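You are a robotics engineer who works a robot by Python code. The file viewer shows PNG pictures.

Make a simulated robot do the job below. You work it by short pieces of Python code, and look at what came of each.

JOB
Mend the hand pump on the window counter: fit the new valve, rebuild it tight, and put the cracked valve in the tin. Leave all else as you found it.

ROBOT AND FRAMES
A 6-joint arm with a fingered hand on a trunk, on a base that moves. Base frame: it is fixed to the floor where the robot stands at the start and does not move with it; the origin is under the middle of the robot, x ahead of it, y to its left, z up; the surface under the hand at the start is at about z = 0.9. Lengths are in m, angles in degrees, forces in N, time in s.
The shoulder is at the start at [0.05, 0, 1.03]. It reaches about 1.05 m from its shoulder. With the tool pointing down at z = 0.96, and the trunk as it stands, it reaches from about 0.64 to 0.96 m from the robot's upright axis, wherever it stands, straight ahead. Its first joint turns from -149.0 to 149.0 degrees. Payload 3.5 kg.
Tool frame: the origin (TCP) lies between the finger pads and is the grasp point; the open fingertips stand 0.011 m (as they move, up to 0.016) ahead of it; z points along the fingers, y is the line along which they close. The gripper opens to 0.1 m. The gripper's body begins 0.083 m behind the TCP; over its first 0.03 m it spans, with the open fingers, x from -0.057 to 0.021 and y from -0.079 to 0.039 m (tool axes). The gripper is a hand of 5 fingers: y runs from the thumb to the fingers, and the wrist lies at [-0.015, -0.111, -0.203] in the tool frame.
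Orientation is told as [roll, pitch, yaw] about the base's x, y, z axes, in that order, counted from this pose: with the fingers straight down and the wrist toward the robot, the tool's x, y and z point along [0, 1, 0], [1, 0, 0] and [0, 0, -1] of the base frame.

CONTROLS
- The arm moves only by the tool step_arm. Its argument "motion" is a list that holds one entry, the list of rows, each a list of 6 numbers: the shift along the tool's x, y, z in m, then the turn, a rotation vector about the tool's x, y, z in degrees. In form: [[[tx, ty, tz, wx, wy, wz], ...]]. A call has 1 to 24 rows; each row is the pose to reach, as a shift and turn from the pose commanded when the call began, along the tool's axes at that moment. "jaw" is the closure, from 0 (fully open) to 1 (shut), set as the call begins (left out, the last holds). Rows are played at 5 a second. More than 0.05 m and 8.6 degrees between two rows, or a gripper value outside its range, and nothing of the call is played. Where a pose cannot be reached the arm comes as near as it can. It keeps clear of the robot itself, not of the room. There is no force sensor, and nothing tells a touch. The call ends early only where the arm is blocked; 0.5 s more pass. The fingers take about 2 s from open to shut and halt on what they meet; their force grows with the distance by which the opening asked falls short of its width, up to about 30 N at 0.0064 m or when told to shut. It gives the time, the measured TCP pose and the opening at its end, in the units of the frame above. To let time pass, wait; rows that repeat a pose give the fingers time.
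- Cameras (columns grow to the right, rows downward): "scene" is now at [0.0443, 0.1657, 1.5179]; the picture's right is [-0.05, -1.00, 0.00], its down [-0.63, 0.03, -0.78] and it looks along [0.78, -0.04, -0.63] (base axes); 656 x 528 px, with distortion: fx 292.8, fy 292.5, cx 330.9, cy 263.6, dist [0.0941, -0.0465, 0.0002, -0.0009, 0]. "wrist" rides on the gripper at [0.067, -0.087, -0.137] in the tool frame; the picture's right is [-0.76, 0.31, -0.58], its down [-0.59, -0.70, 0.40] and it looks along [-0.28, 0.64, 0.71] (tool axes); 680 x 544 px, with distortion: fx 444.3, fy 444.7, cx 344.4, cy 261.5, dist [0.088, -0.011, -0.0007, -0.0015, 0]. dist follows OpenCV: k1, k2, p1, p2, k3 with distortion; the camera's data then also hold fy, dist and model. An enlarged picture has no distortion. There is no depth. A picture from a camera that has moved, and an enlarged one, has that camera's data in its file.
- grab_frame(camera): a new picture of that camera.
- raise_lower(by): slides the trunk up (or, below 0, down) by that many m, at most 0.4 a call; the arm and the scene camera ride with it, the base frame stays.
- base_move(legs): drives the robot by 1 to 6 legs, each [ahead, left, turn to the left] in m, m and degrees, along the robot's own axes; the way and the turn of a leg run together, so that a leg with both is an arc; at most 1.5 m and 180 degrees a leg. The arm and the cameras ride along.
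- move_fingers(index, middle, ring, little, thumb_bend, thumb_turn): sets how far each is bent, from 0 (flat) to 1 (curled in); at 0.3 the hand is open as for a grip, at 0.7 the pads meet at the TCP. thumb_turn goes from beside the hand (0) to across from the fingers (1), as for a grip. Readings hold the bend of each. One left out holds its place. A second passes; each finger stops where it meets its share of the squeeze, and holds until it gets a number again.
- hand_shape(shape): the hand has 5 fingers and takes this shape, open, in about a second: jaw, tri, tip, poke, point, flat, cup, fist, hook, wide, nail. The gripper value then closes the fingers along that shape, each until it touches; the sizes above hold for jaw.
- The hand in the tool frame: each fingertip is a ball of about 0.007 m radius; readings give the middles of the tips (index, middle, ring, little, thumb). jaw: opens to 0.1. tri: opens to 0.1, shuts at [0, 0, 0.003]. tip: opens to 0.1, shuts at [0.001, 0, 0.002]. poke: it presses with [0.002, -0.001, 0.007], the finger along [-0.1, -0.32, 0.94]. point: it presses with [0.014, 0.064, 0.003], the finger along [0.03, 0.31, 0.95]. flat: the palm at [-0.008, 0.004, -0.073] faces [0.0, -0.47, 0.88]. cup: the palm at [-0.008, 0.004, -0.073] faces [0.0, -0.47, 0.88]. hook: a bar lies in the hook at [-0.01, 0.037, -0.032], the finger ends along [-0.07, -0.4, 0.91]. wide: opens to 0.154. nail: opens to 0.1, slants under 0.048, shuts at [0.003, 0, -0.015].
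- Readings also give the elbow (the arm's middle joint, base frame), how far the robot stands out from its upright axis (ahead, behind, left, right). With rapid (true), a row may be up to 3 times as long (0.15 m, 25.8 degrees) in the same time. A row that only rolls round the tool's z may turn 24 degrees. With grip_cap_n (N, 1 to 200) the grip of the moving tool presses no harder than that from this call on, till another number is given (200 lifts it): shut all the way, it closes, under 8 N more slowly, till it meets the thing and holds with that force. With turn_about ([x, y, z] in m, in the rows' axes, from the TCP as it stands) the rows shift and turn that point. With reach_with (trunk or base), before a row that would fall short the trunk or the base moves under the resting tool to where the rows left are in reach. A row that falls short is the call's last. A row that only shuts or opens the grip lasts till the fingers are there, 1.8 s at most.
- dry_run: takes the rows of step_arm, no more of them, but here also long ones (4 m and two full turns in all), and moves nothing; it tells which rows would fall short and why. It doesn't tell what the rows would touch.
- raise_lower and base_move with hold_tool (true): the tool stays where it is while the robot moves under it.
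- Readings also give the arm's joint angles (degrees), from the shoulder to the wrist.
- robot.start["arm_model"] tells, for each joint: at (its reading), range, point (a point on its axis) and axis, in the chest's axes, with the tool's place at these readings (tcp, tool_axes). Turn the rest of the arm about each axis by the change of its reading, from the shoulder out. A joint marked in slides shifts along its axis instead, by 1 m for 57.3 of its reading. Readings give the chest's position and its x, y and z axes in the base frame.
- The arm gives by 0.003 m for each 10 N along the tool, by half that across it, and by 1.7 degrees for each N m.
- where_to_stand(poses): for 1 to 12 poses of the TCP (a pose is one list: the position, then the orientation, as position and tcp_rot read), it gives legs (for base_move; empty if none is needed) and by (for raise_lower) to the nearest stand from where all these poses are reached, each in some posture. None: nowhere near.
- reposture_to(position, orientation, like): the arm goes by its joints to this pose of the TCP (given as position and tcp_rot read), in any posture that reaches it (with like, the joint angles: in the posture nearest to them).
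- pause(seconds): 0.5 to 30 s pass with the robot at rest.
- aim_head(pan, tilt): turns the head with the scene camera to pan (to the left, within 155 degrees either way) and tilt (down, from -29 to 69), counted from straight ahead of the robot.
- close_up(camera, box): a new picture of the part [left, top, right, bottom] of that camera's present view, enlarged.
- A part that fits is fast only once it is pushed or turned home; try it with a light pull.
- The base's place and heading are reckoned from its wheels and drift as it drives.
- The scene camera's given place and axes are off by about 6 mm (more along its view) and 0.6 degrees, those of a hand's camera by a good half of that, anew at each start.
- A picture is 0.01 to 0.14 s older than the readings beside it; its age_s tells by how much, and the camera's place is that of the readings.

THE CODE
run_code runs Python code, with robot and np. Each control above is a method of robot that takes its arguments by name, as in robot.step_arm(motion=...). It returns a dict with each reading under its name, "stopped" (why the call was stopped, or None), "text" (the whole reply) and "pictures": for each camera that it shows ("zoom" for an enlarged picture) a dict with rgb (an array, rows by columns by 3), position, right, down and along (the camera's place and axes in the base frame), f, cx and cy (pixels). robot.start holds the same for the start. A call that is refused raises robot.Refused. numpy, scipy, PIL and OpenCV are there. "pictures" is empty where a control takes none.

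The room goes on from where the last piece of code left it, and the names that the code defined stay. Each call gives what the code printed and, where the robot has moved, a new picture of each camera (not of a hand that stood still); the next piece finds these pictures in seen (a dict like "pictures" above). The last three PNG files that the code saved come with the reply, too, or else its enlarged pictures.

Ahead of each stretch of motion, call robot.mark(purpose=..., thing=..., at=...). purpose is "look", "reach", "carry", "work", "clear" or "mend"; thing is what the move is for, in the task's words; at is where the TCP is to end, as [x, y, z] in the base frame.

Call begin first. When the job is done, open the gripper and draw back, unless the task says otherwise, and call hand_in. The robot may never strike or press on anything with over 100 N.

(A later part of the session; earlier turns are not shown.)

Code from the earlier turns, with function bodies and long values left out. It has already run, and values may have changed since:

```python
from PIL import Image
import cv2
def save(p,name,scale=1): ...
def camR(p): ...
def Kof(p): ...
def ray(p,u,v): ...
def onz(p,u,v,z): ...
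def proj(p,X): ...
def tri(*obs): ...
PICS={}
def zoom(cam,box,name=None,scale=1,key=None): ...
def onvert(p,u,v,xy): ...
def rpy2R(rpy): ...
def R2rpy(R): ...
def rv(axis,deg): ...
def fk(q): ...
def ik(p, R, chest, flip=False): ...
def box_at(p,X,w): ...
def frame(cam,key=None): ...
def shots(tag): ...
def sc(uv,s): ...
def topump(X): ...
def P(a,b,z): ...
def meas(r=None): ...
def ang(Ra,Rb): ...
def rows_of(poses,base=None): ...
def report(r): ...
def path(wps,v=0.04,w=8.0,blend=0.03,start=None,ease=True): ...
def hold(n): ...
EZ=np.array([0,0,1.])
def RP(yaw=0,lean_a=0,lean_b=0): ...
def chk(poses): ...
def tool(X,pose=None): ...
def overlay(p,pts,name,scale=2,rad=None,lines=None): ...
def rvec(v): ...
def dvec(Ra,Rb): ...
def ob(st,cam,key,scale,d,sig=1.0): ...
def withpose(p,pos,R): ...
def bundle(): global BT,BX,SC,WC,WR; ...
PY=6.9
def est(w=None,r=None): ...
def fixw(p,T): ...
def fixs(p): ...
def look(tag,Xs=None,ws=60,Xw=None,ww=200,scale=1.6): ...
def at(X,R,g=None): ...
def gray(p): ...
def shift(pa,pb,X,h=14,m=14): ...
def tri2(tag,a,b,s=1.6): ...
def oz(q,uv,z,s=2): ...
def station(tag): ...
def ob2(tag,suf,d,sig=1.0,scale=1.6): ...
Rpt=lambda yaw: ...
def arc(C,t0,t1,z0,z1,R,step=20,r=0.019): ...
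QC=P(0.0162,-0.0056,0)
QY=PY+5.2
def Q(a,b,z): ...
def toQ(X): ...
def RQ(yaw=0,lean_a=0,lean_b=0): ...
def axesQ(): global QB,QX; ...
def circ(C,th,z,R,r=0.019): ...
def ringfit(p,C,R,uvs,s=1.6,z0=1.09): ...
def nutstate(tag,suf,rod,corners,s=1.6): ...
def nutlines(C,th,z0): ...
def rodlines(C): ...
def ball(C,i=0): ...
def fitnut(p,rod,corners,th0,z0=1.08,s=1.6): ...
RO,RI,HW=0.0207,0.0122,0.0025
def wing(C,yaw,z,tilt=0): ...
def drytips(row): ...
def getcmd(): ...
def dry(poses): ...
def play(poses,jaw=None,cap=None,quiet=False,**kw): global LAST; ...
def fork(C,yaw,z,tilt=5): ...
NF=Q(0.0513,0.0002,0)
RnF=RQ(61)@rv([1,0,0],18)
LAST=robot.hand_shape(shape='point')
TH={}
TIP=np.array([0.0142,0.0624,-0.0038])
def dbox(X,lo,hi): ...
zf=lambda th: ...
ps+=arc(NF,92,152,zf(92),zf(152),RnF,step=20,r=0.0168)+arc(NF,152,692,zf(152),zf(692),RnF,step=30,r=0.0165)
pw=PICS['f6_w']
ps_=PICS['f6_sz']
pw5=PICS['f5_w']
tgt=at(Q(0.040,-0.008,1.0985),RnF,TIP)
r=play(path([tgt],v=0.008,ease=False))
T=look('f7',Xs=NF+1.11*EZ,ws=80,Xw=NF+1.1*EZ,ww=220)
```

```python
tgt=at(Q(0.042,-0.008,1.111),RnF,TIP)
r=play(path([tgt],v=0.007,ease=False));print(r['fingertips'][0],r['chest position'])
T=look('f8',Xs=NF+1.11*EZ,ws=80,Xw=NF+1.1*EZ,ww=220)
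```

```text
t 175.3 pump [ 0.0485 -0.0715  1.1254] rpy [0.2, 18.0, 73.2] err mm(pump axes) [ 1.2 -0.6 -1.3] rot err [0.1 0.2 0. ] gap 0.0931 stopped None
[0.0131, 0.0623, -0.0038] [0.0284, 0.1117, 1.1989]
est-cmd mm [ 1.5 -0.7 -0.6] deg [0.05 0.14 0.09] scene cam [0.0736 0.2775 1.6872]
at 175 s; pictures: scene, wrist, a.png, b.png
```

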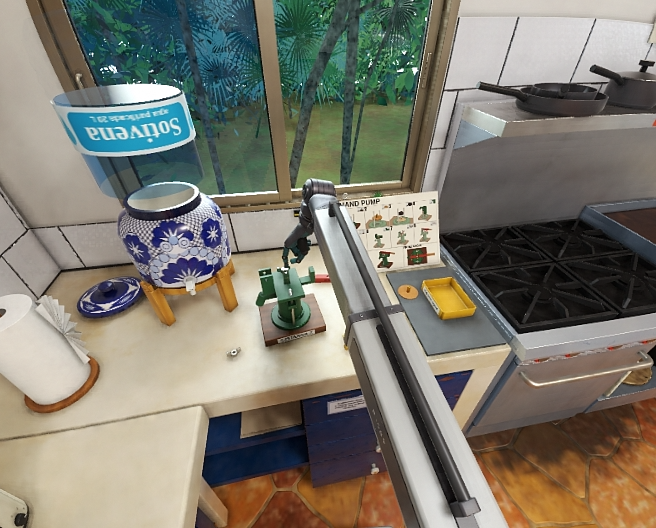

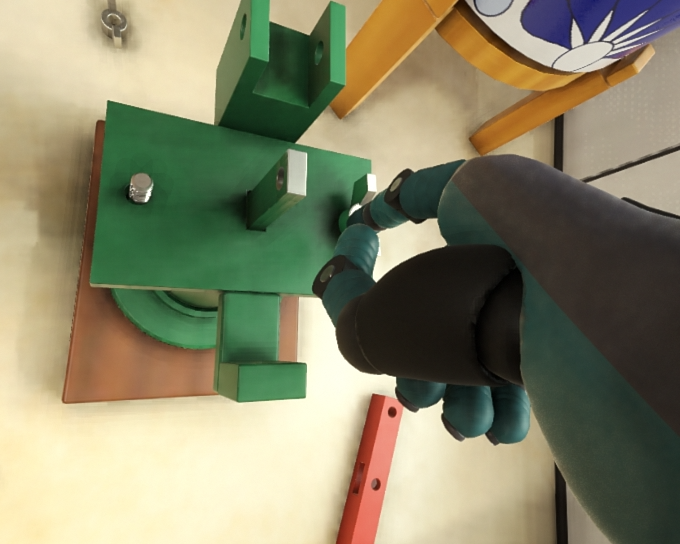

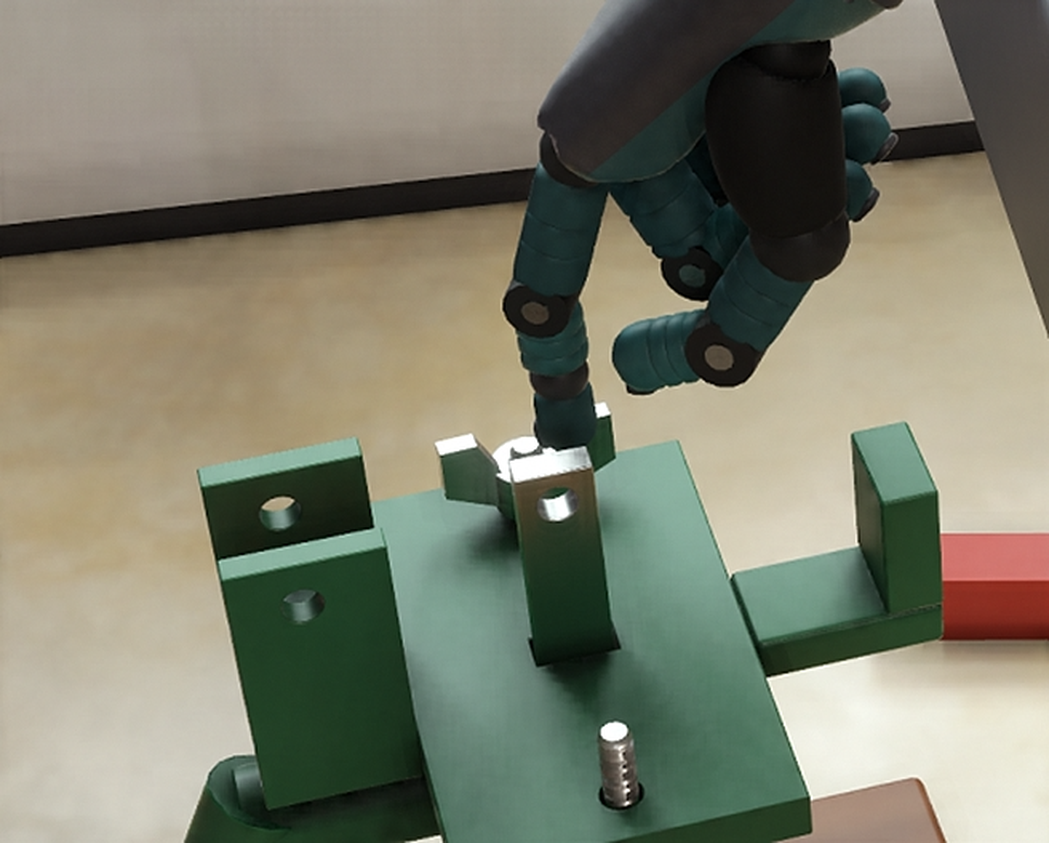

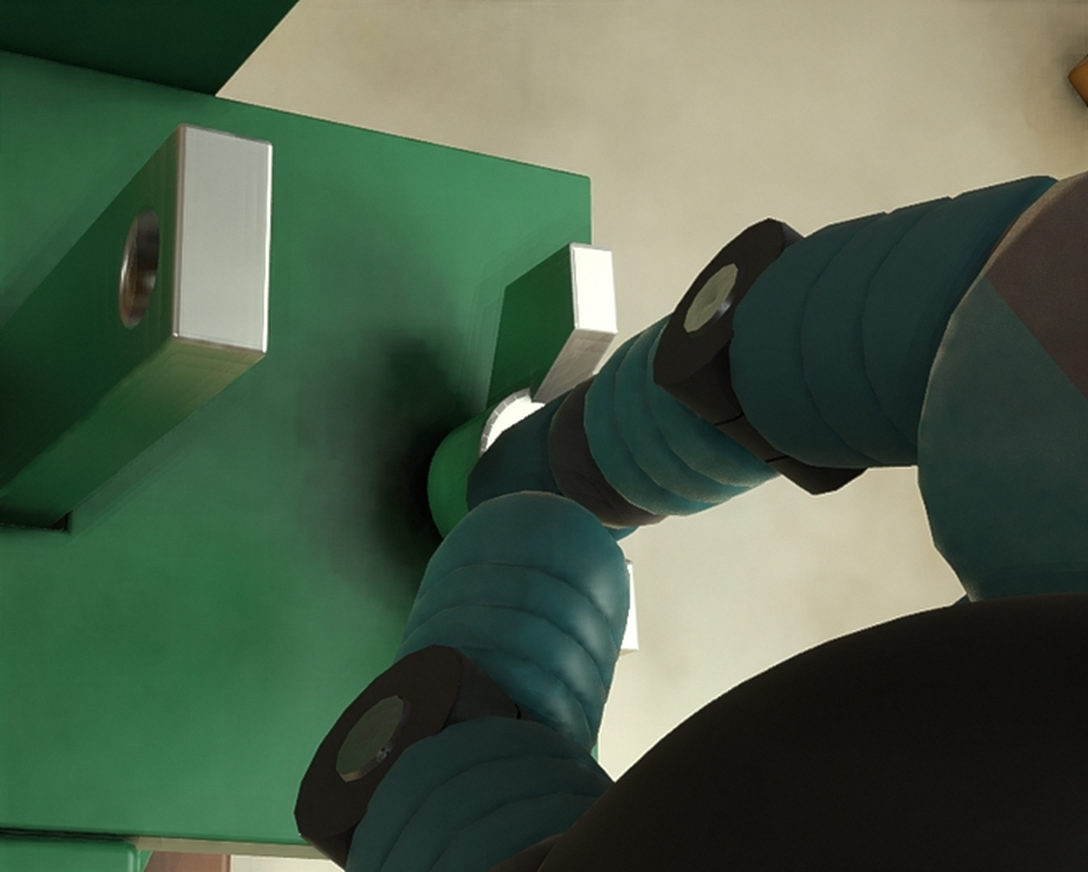

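```python
pw=PICS['f8_w'];ps_=PICS['f8_sz'];wz=PICS['f8_wz']
print('wrist: cap corners',[toQ(onz(pw,*uv,1.078)) for uv in [(107,100),(90,284)]],toQ(onz(wz,*sc((590,177),1.6),1.078)),'rodN',toQ(onz(pw,141,181,1.0965)))
print('scene',[toQ(onz(ps_,*sc(uv,1.6),1.078)) for uv in [(810,795),(679,440)]],'rodN',toQ(onz(ps_,*sc((615,732),1.6),1.0965)),'rodF',toQ(onz(ps_,*sc((523,444),1.6),1.0965)))
for a,b in [((438,441),(571,244)),((470,433),(614,332))]:
    print(tri((ps_,*sc(a,1.6)),(wz,*sc(b,1.6))))
X,e=tri((ps_,*sc((615,732),1.6)),(pw,141,181));print(toQ(X),e)
for z in (1.101,1.102,1.103):
    w7=PICS['f7_wz']
    A=[toQ(onz(w7,*sc(uv,1.6),z)) for uv in [(575,239),(616,246),(597,657),(640,660)]]
    d=(A[0]+A[1]-A[2]-A[3])/2
    B=[toQ(onz(PICS['f7_sz'],*sc(uv,1.6),z)) for uv in [(438,441),(442,453),(606,403),(610,414)]]
    print(z,np.mean(A,0),np.linalg.norm(d),np.degrees(np.arctan2(d[1],d[0])),np.mean(B,0))
```

```text
wrist: cap corners [array([-0.063 ,  0.0341,  1.078 ]), array([-0.0589, -0.0454,  1.078 ])] [0.0682 0.0405 1.078 ] rodN [-0.0467 -0.0051  1.0965]
scene [array([-0.0587, -0.0457,  1.078 ]), array([ 0.0727, -0.0395,  1.078 ])] rodN [-0.0463 -0.0053  1.0965] rodF [ 0.0589 -0.0004  1.0965]
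(array([0.7914, 0.407 , 1.1066]), [0.0014, 0.0014])
(array([0.7993, 0.4012, 1.1031]), [0.0005, 0.0005])
[-0.0468 -0.0053  1.0969] [0.0, 0.0]
1.101 [ 0.0574 -0.0004  1.101 ] 0.04157939403668675 95.57904072288925 [ 0.0594 -0.0013  1.101 ]
1.102 [ 0.0568 -0.0008  1.102 ] 0.04133732667149537 95.57904072288925 [ 0.0581 -0.0012  1.102 ]
1.103 [ 0.0561 -0.0012  1.103 ] 0.04109525930630397 95.5790407228892 [ 0.0569 -0.0011  1.103 ]
at 175 s; pictures: none, as the robot has not moved
```

```python
QC_old,QY_old=QC.copy(),QY
QC=Q(0.0058,-0.0027,0);QY=QY+2.75
axesQ()
print(QX,QB,QY,'from start',topump(QC),QY-PY)
NN=Q(-0.0524,0,0);NF=Q(0.0516,0,0)
for yaw,la in [(60,0),(70,5),(75,8),(80,10),(85,12),(80,6)]:
    Rn=RQ(yaw,la)@rv([1,0,0],18)
    c=min(dbox(toQ(tool(TH[k],circ(NF,th,1.092,Rn,0.019))),np.array([-.006,-.009,1.0]),np.array([.004,.011,1.134])) for k in TH for th in range(0,360,15))
    print(yaw,la,round(c,4),dry([circ(NF,th,1.092,Rn,0.019) for th in (0,90,180,270)])[:60])
ball(NF)
```

```text
[0.9666 0.2563 0.    ] [-0.2563  0.9666  0.    ] 14.850000000000001 from start [ 0.0222 -0.0078  0.    ] 7.950000000000001
60 0 0.0116 would fall short: row 4 (row 4: the arm would meet the robot
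70 5 0.0162 would fall short: row 1, 2, 3, 4 (row 1: the arm would meet 
75 8 0.017 would fall short: row 1, 2, 3, 4 (row 1: the arm would meet 
80 10 0.0182 would fall short: row 1, 2, 3, 4 (row 1: the arm would meet 
85 12 0.0193 would fall short: row 1, 2, 3, 4 (row 1: the arm would meet 
80 6 0.02 would fall short: row 1, 2, 3, 4 (row 1: the arm would meet 
  tip [ 0.0131  0.0623 -0.0038] theta -153 r 0.0167 z 1.1110 err [-1.4  0.3  1.2]
at 175 s; pictures: scene, wrist
```

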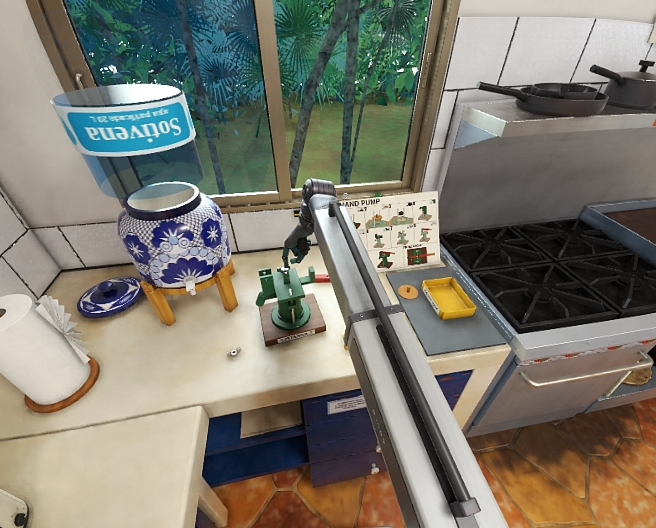

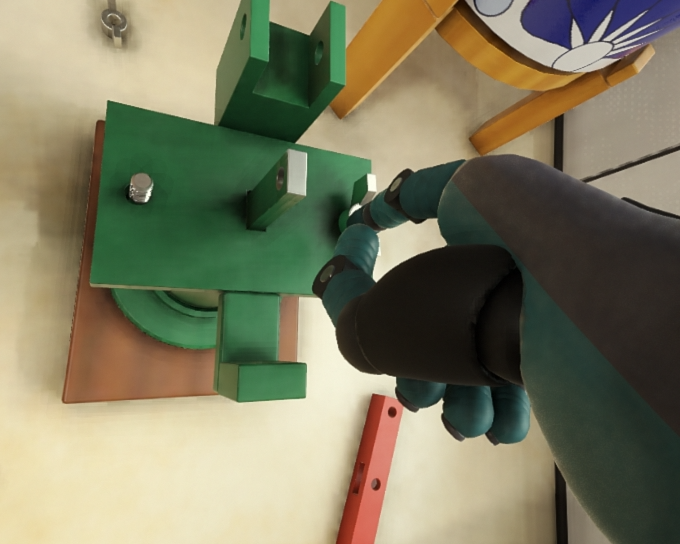

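```python
res=[]
for tl in (10,14,18):
  for la in (0,5,10,15,20):
    for yaw in (60,70,80,90,100):
        Rn=RQ(yaw,la)@rv([1,0,0],tl)
        c=min(dbox(toQ(tool(TH[k],circ(NF,th,1.092,Rn,0.019))),np.array([-.006,-.009,1.0]),np.array([.004,.011,1.134])) for k in TH for th in range(0,360,15))
        if c<0.015: continue
        ok='every row' in dry([circ(NF,th,1.092,Rn,0.021) for th in (0,90,180,270)])
        thz=toQ(tool(TH['tip'],circ(NF,0,1.092,Rn,0.019)))[2]
        if ok: print(tl,la,yaw,round(c,4),round(thz,4))
```

```text
at 175 s; pictures: scene, wrist
```

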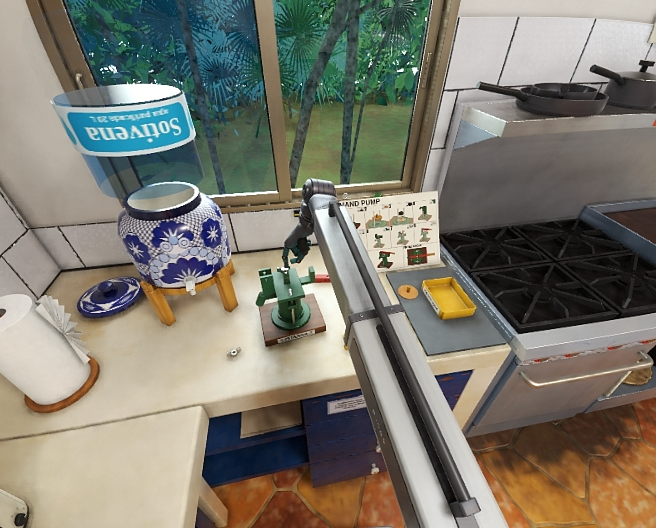

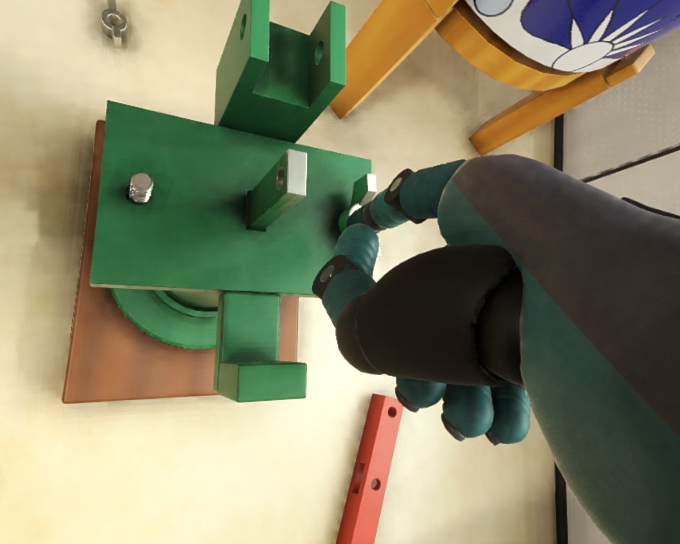

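```python
def rr(th,r=0.019,dip=0.002): 
    d=(th-130+180)%360-180;return r-dip*np.exp(-(d/45)**2)
def spin(C,t0,t1,zf,R,step=24,r=0.019,dip=0.002):
    n=int(np.ceil(abs(t1-t0)/step));return [circ(C,th,zf(th),R,rr(th,r,dip)) for th in np.linspace(t0,t1,n+1)[1:]]
zf=lambda th:1.0897+min(0.005,0.0019+0.00125*(th+33-273)/360)
robot.mark(purpose='work',thing='far wing nut',at=[float(x) for x in circ(NF,1280,1.095,RnF,0.019)[0]])
ps=path([circ(NF,212,1.104,RnF,0.0195),circ(NF,214,zf(214),RnF,0.0195)],v=0.007,ease=False,blend=0.003)
ps+=spin(NF,214,574,zf,RnF)
print(len(ps))
r=play(ps);ball(NF)
T=look('f9',Xs=NF+1.11*EZ,ws=80,Xw=NF+1.1*EZ,ww=220)
```

```text
18
t 179.4 pump [ 0.0485 -0.074   1.109 ] rpy [0.3, 17.8, 73.3] err mm(pump axes) [0.7 0.4 0.6] rot err [0.3 0.2 0.1] gap 0.0001 stopped None
  tip [ 0.0169  0.0613 -0.0034] theta -151 r 0.0212 z 1.0927 err [-0.5  0.4 -0.7]
est-cmd mm [1.  0.8 0.5] deg [0.25 0.17 0.15] scene cam [0.0733 0.2779 1.6871]
at 180 s; pictures: scene, wrist, a.png, b.png
```

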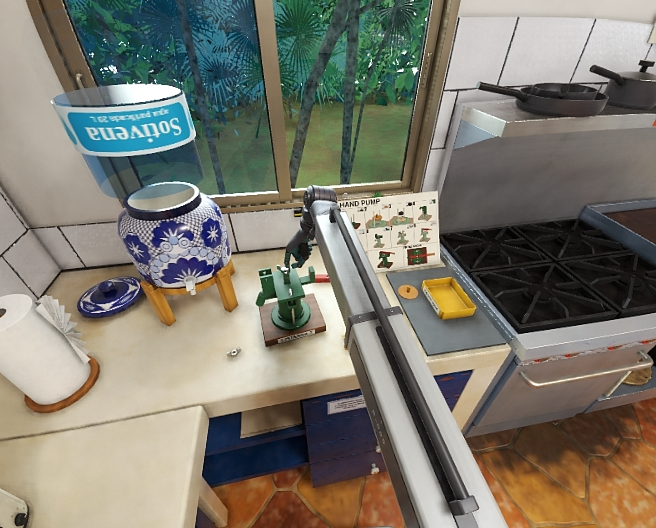

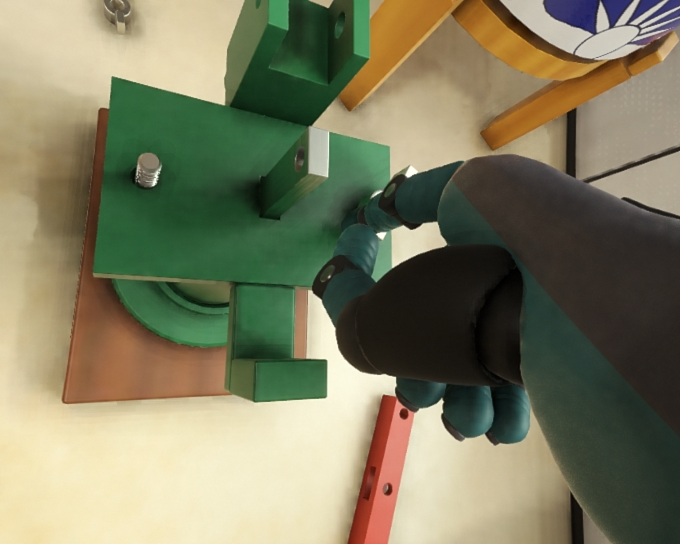

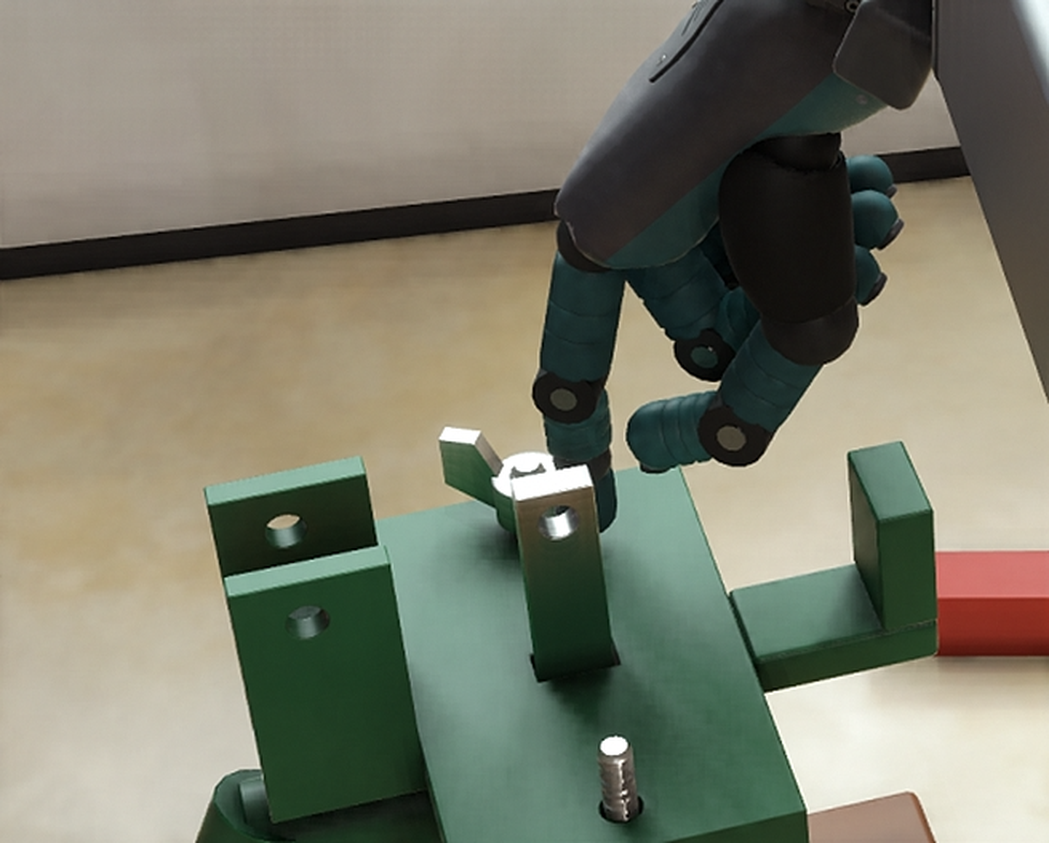

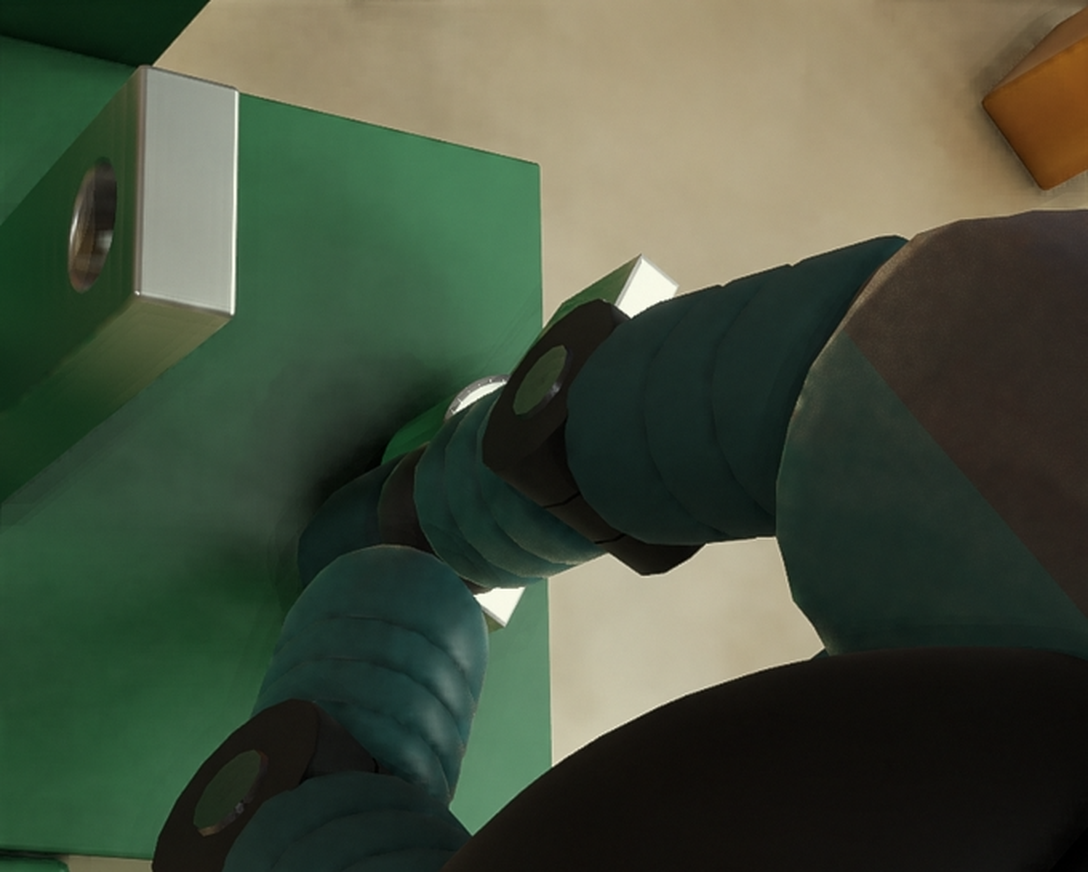

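```python
ps=spin(NF,574,1150,zf,RnF,r=0.0187,dip=0.0017)
print(len(ps))
r=play(ps);ball(NF)
T=look('f10',Xs=NF+1.11*EZ,ws=80,Xw=NF+1.1*EZ,ww=220)
```

```text
24
t 185.6 pump [ 0.0678 -0.0436  1.1095] rpy [0.1, 18.0, 73.0] err mm(pump axes) [ 2.1  0.1 -0.9] rot err [ 0.   0.1 -0.1] gap 0.0001 stopped None
  tip [ 0.0148  0.0685 -0.007 ] theta 68 r 0.0252 z 1.0959 err [-1.9  1.2  0.5]
est-cmd mm [ 3.2 -0.2 -0.9] deg [ 0.    0.09 -0.13] scene cam [0.074  0.2777 1.6871]
at 186 s; pictures: scene, wrist, a.png, b.png
```

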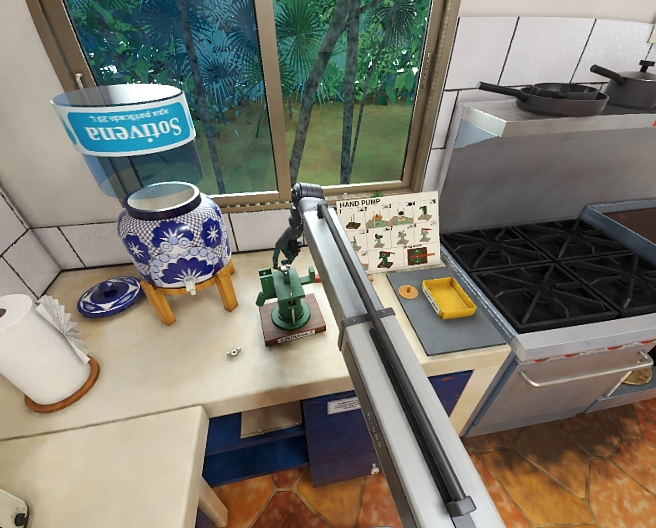

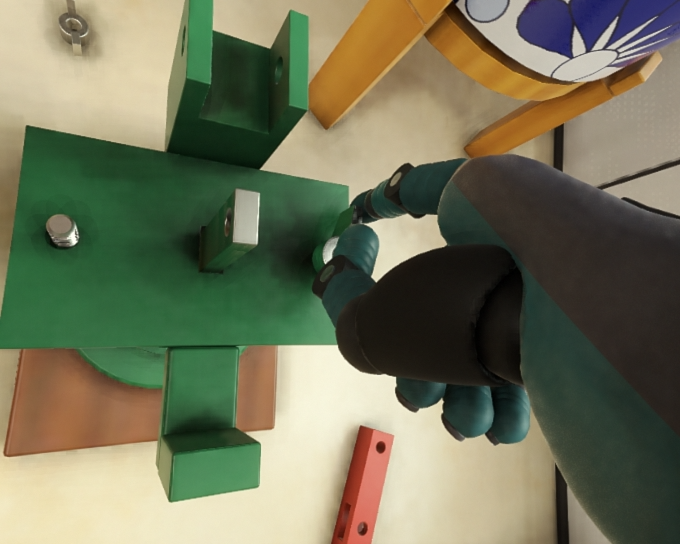

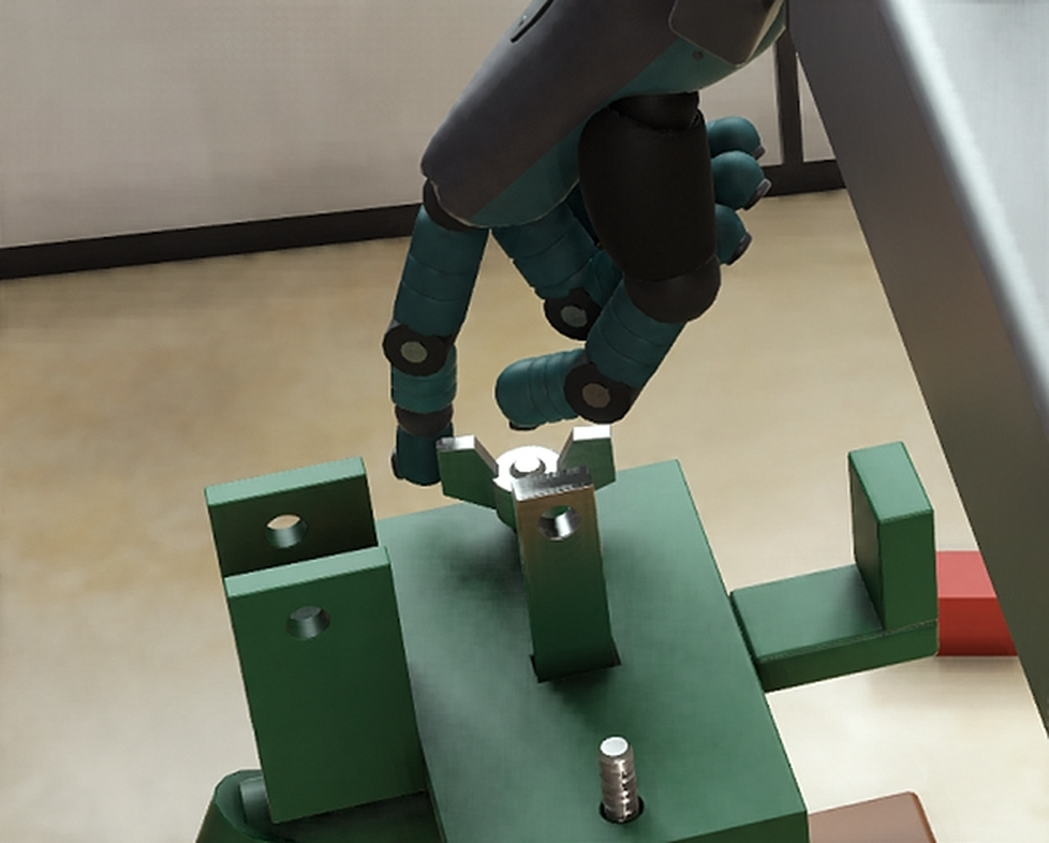

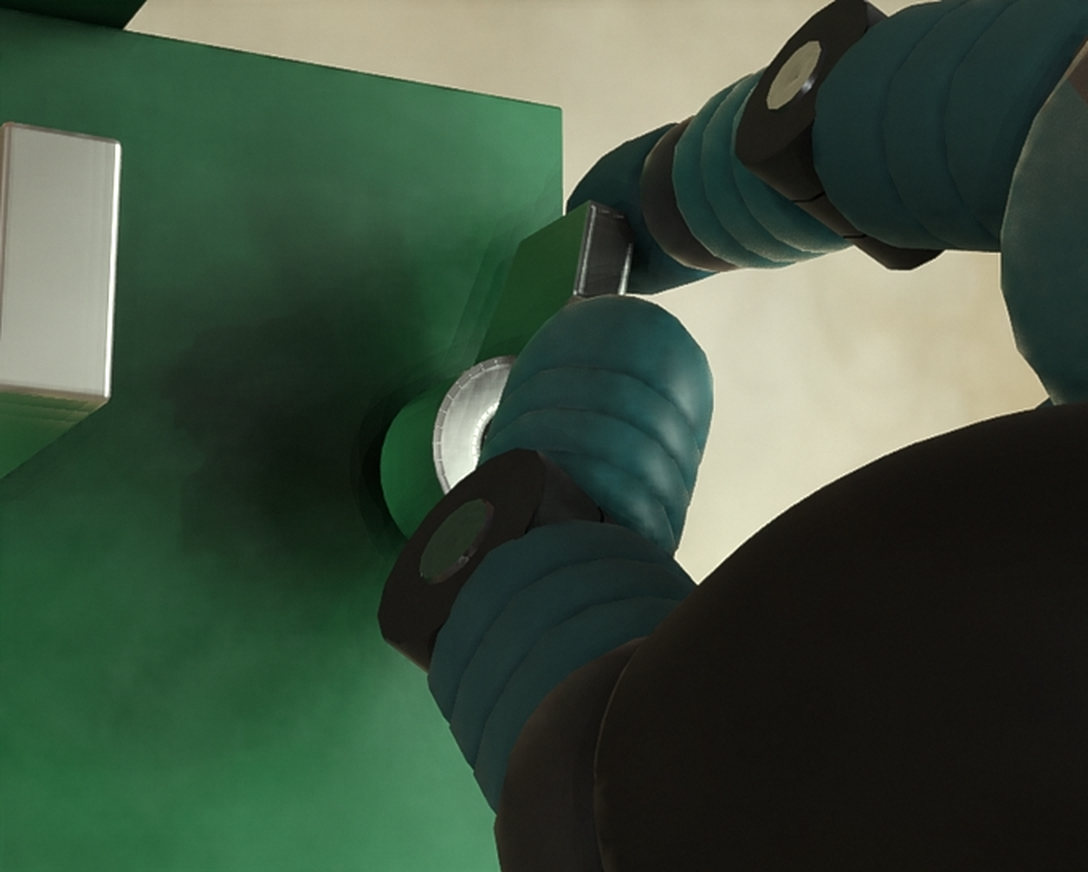

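```python
s=fixs(frame('scene'))
q=fixs(zoom('scene',box_at(s,NF+1.098*EZ,30),'a.png',1.6));PICS['f10_c']=q
def nutlines(C,th,rise):
    u=np.cos(np.radians(th))*QX+np.sin(np.radians(th))*QB;v=np.cross(EZ,u);B=np.array([C[0],C[1],1.078+rise]);L=[]
    for sg in (1,-1):
        L.append(np.array([B+sg*u*a+v*b+0.023*EZ for a,b in [(RO,HW),(RO,-HW),(RI,-HW),(RI,HW),(RO,HW)]]))
    L.append(np.array([B+0.009*(np.cos(t)*u+np.sin(t)*v)+0.012*EZ for t in np.linspace(0,2*np.pi,30)]))
    L.append(np.array([np.array([C[0],C[1],1.0965])+0.003*(np.cos(t)*u+np.sin(t)*v) for t in np.linspace(0,2*np.pi,20)]))
    return L
overlay(q,[],'b.png',1.6,lines=nutlines(NF,80,0.0035))
```

```text
at 186 s; pictures: a.png, b.png
```

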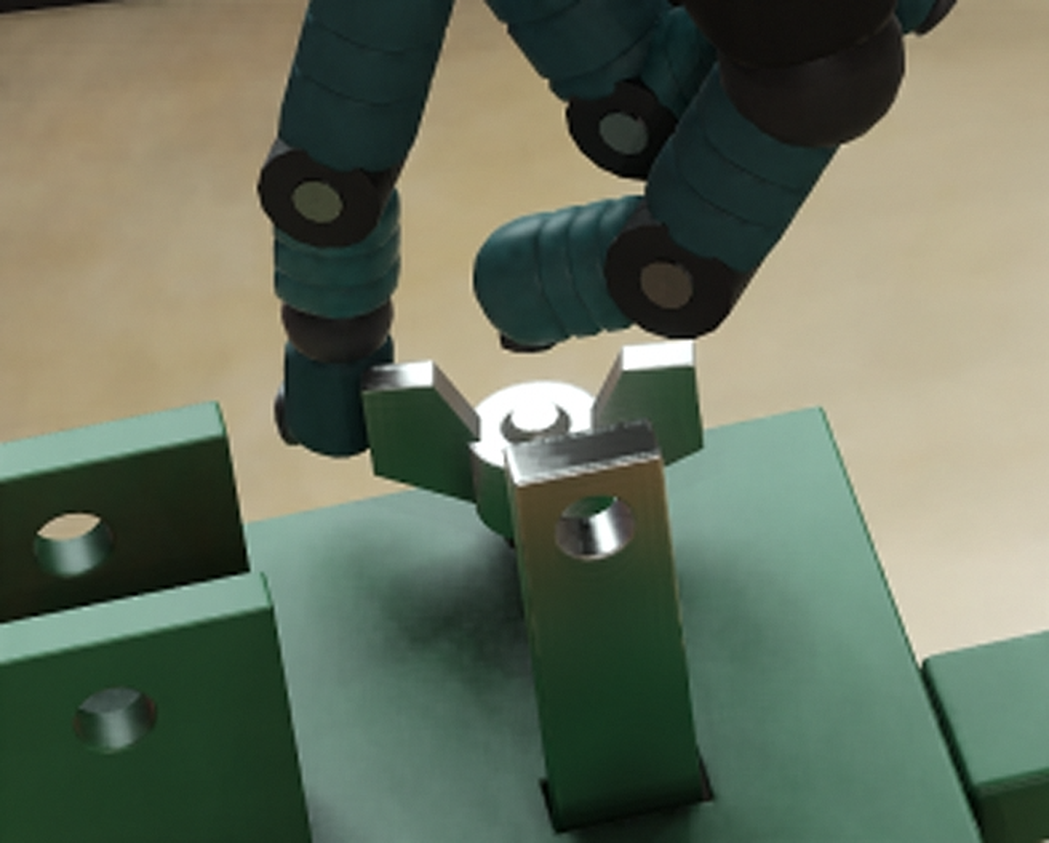

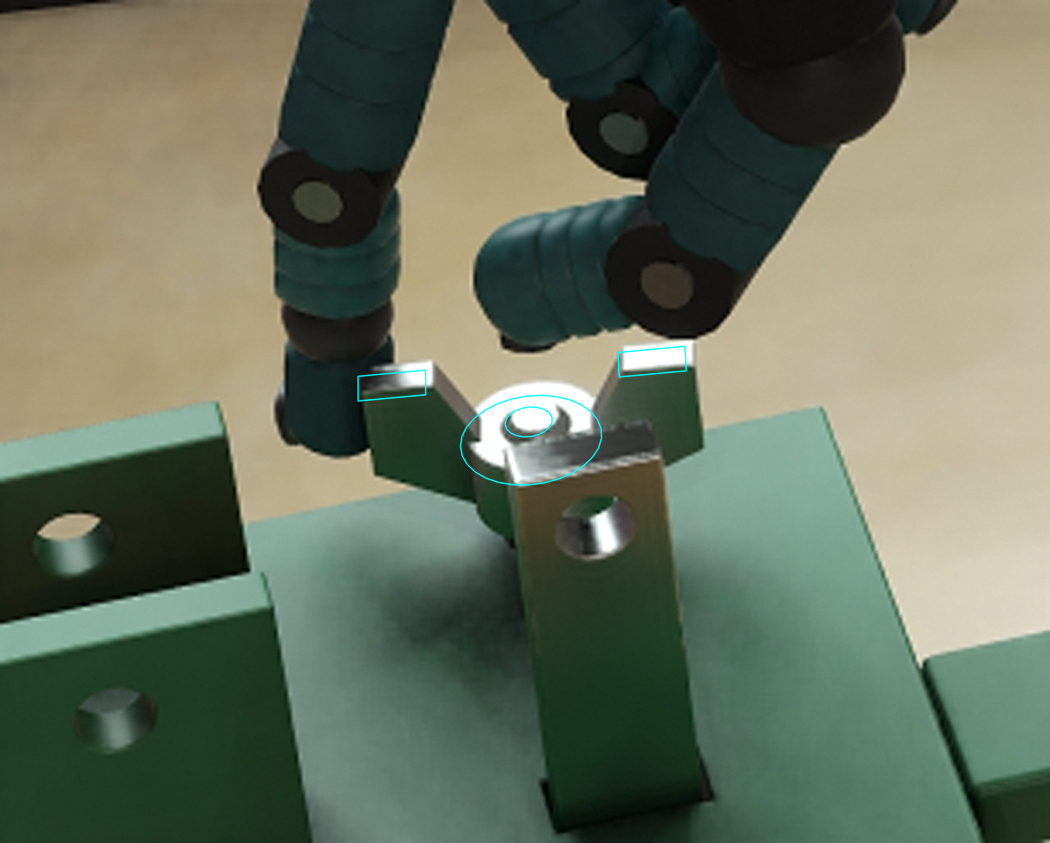

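```python
NFc=NF-0.0008*QX
zf=lambda th:1.0897+min(0.005,0.00125*(th+33-90)/360)
ps=[circ(NFc,1080+45,zf(1125),RnF,0.0185),circ(NFc,1080+35,zf(1125),RnF,0.017)]
ps+=spin(NFc,1115,1632,zf,RnF,r=0.0175,dip=0.0007)
print(len(ps))
r=play(ps);ball(NF)
T=look('f11',Xs=NF+1.105*EZ,ws=45,Xw=NF+1.1*EZ,ww=220)
```

```text
24
t 190.9 pump [ 0.0464 -0.0687  1.1095] rpy [0.1, 17.9, 73.2] err mm(pump axes) [ 1.7 -1.  -0.9] rot err [0.1 0.1 0.1] gap 0.0001 stopped None
  tip [ 0.0135  0.0634 -0.0044] theta -170 r 0.0169 z 1.0950 err [-1.9  0.1  0.9]
est-cmd mm [ 2.4 -1.  -0.7] deg [0.11 0.09 0.07] scene cam [0.0735 0.2775 1.6872]
at 191 s; pictures: scene, wrist, a.png, b.png
```

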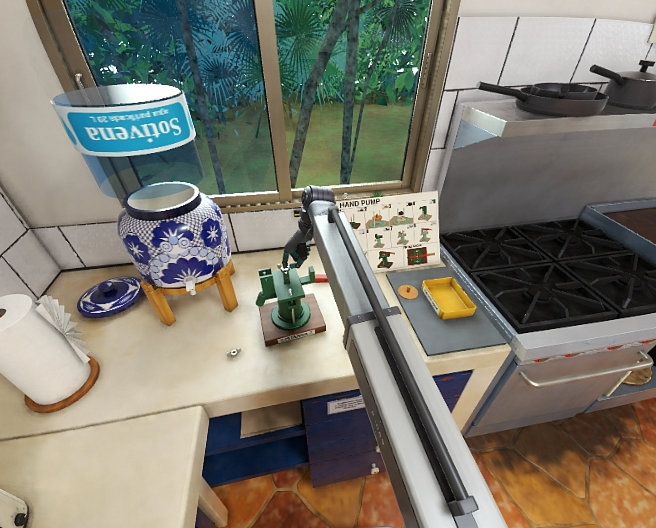

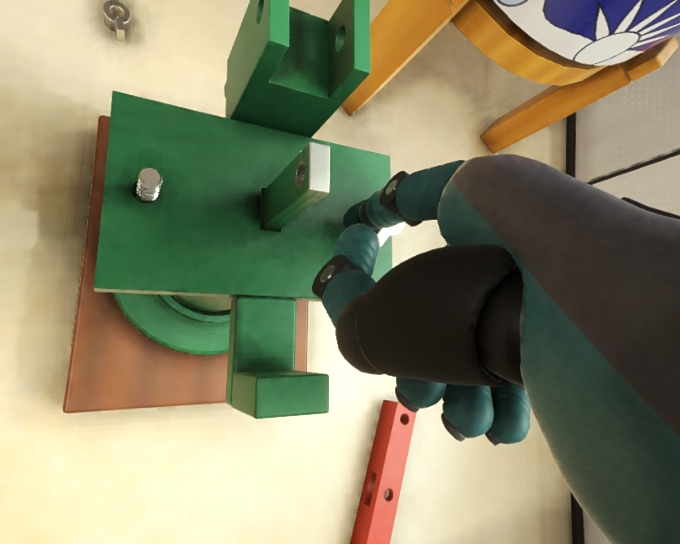

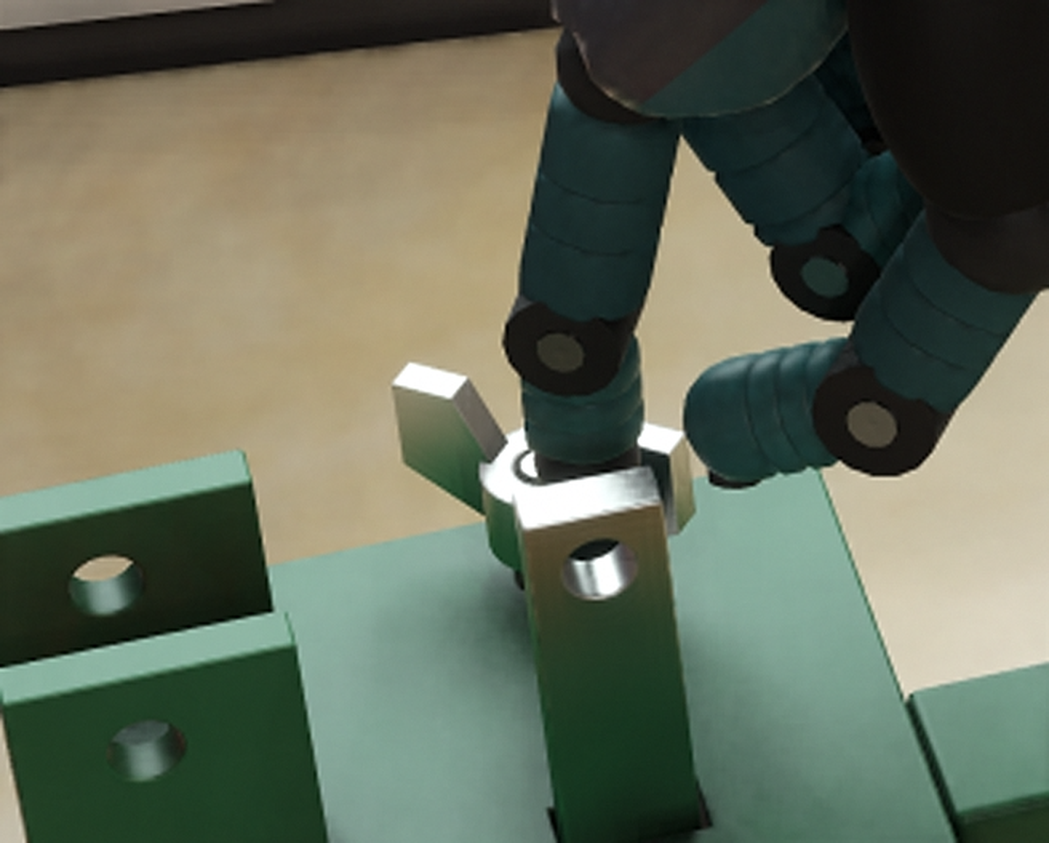

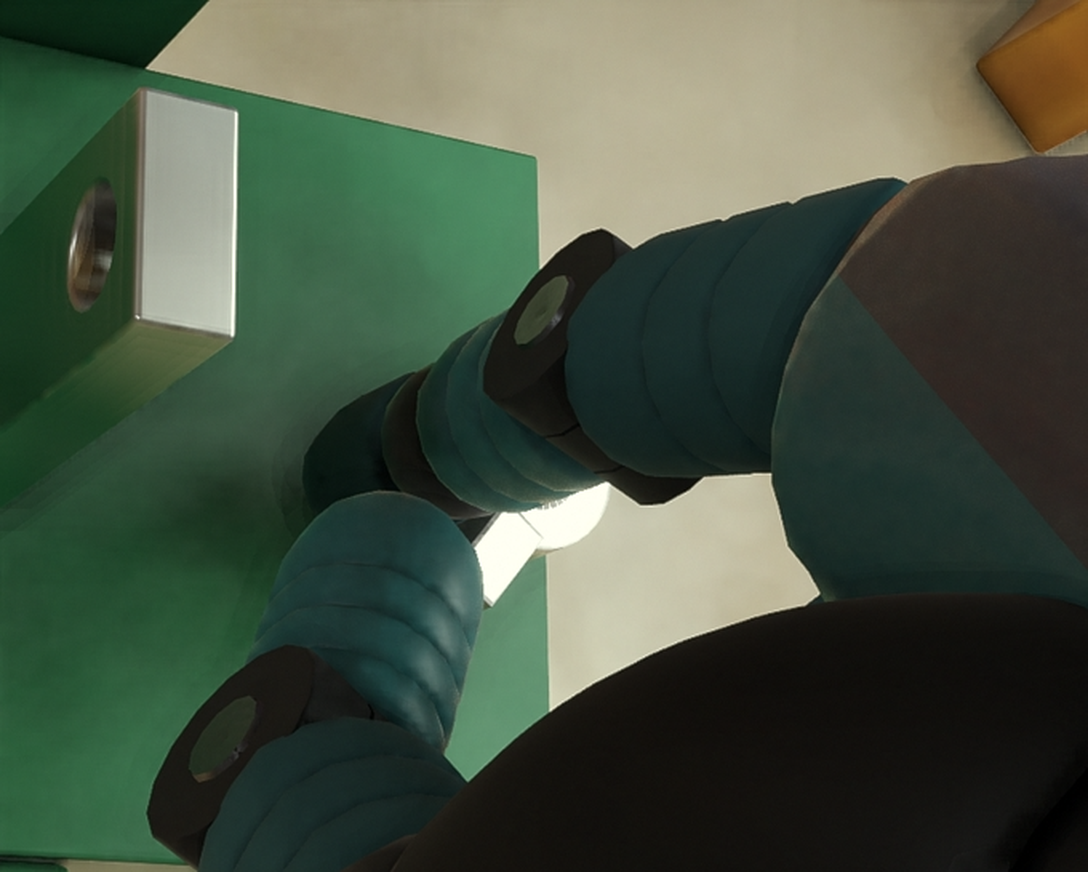

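```python
def ortho(p,z=0.901,ar=(-0.28,0.42),br=(0.62,-0.72),res=0.00125,name='a.png',fr=None):
    fr=fr or P
    A=np.arange(ar[1],ar[0],-res);B=np.arange(br[0],br[1],-res)
    aa,bb=np.meshgrid(A,B,indexing='ij');o=fr(0,0,z);ea=fr(1,0,z)-o;eb=fr(0,1,z)-o
    X=o+aa.reshape(-1,1)*ea+bb.reshape(-1,1)*eb
    uv=proj(p,X).reshape(len(A),len(B),2).astype(np.float32)
    im=cv2.remap(np.ascontiguousarray(p['rgb']).astype(np.uint8),uv[...,0],uv[...,1],cv2.INTER_CUBIC)
    st=0.1 if res>0.0006 else 0.02
    for a in np.arange(np.ceil(ar[0]/st)*st,ar[1],st):
        y=int(round((ar[1]-a)/res));cv2.line(im,(0,y),(im.shape[1],y),(0,200,255),1);cv2.putText(im,'%.2f'%a,(2,y-2),0,.4,(255,0,0),1)
    for b in np.arange(np.ceil(br[1]/st)*st,br[0],st):
        x=int(round((br[0]-b)/res));cv2.line(im,(x,0),(x,im.shape[0]),(0,200,255),1);cv2.putText(im,'%.2f'%b,(x+2,12),0,.4,(255,0,0),1)
    Image.fromarray(im).save(name)
ortho(PICS['f11_s'],name='a.png');ortho(PICS['n1zz_s'],name='b.png')
overlay(PICS['f11_sz'],[],'c.png',1.6,lines=nutlines(NF,50,0.005))
```

```text
at 191 s; pictures: a.png, b.png, c.png
```

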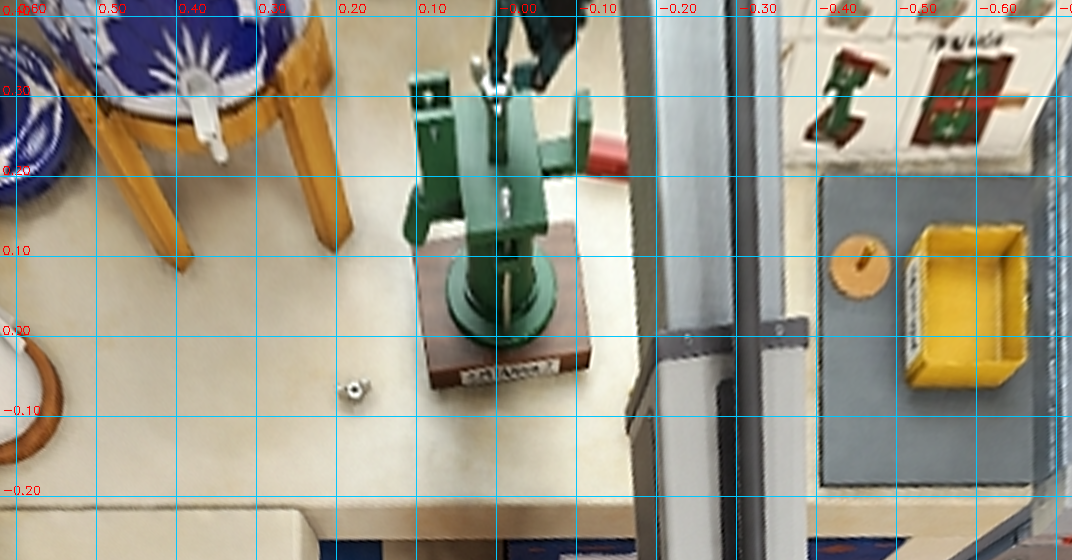

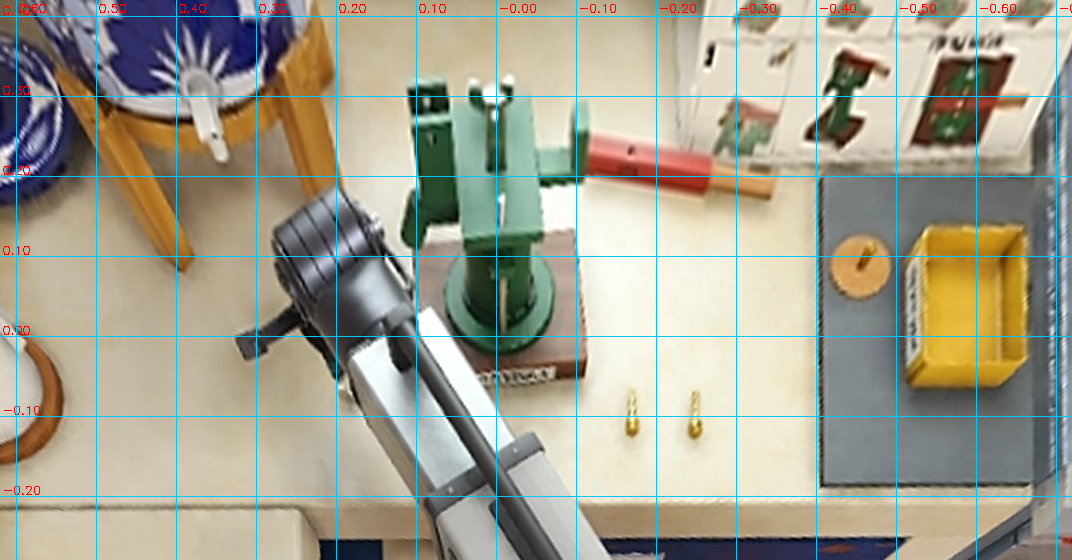

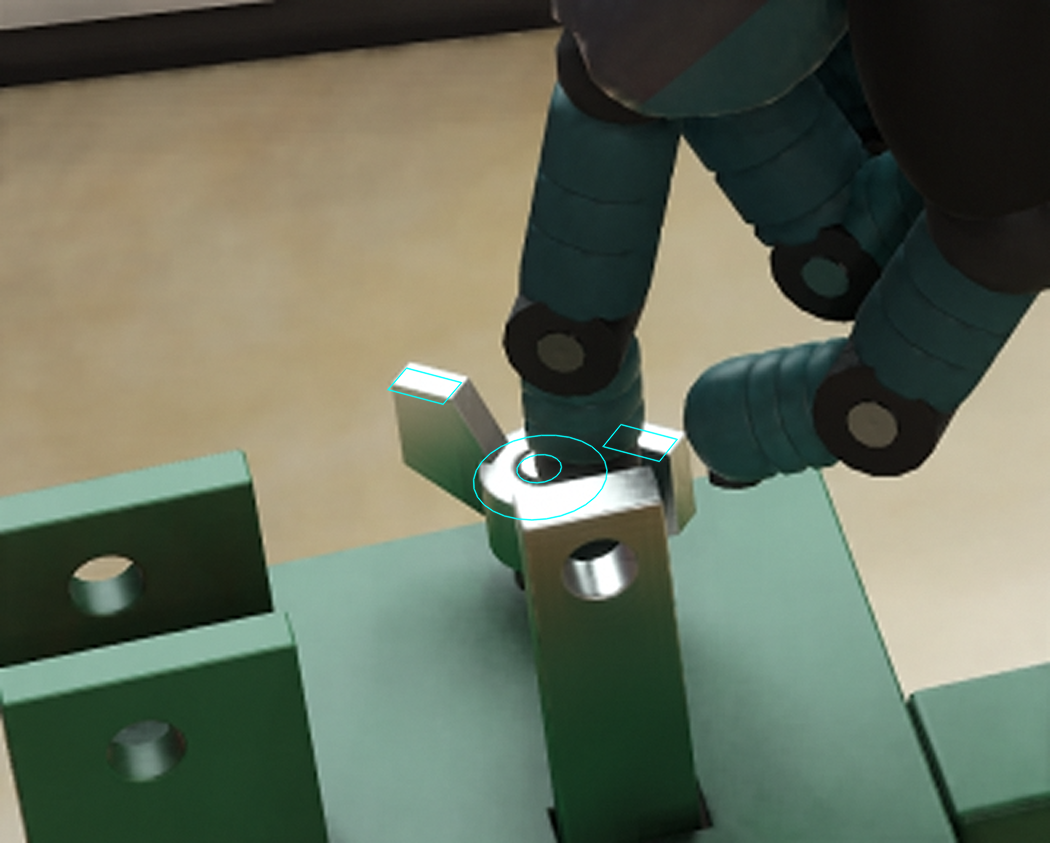

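```python
NF=Q(0.0521,-0.0003,0)
def nutpose(C,yaw,z,g=(0,0,0.004)): return at(np.array([C[0],C[1],z]),RQ(yaw),g)
robot.mark(purpose='reach',thing='far wing nut',at=[float(x) for x in nutpose(NF,50,1.099)[0]])
w=path([circ(NFc,180,1.099,RnF,0.018),circ(NFc,180,1.14,RnF,0.018),nutpose(NF,50,1.152)],v=0.022,blend=[0.003,0.02])
print(len(w));r=play(w)
LAST=robot.hand_shape(shape='tip');print(LAST['clock'],LAST['bend'],LAST['fingertips'])
r=play(path([nutpose(NF,50,1.122)],v=0.007),jaw=0.42,cap=10);print(r['bend'],r['fingertips'])
T=look('f12',Xs=NF+1.11*EZ,ws=70,Xw=NF+1.105*EZ,ww=260)
```

```text
7
t 192.6 pump [ 0.076  -0.0007  1.1564] rpy [-0.1, 0.3, 64.9] err mm(pump axes) [2.2 0.2 0.4] rot err [-0.3  0.   0.1] gap 0.0001 stopped None
193.5 [0.3, 0.92, 0.95, 0.96, 0.3, 0.98] [[0.002, 0.0562, -0.0004], [-0.0091, -0.0129, -0.0333], [-0.0231, -0.0186, -0.044], [-0.0342, -0.0168, -0.0499], [0.0016, -0.0536, 0.0034]]
t 195.3 pump [ 0.0739 -0.0028  1.1239] rpy [0.0, 0.2, 65.0] err mm(pump axes) [ 0.  -1.9 -2.1] rot err [-0.2  0.1  0.1] gap 0.0564 stopped None
[0.47, 0.91, 0.94, 0.95, 0.46, 1.0] [[0.0018, 0.0366, 0.004], [-0.0087, -0.0114, -0.032], [-0.0228, -0.0173, -0.0415], [-0.033, -0.016, -0.0476], [-0.0006, -0.037, 0.0026]]
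est-cmd mm [ 0.6 -1.5 -1.6] deg [-0.16  0.06  0.24] scene cam [0.0735 0.2776 1.6872]
at 195 s; pictures: scene, wrist, a.png, b.png
```

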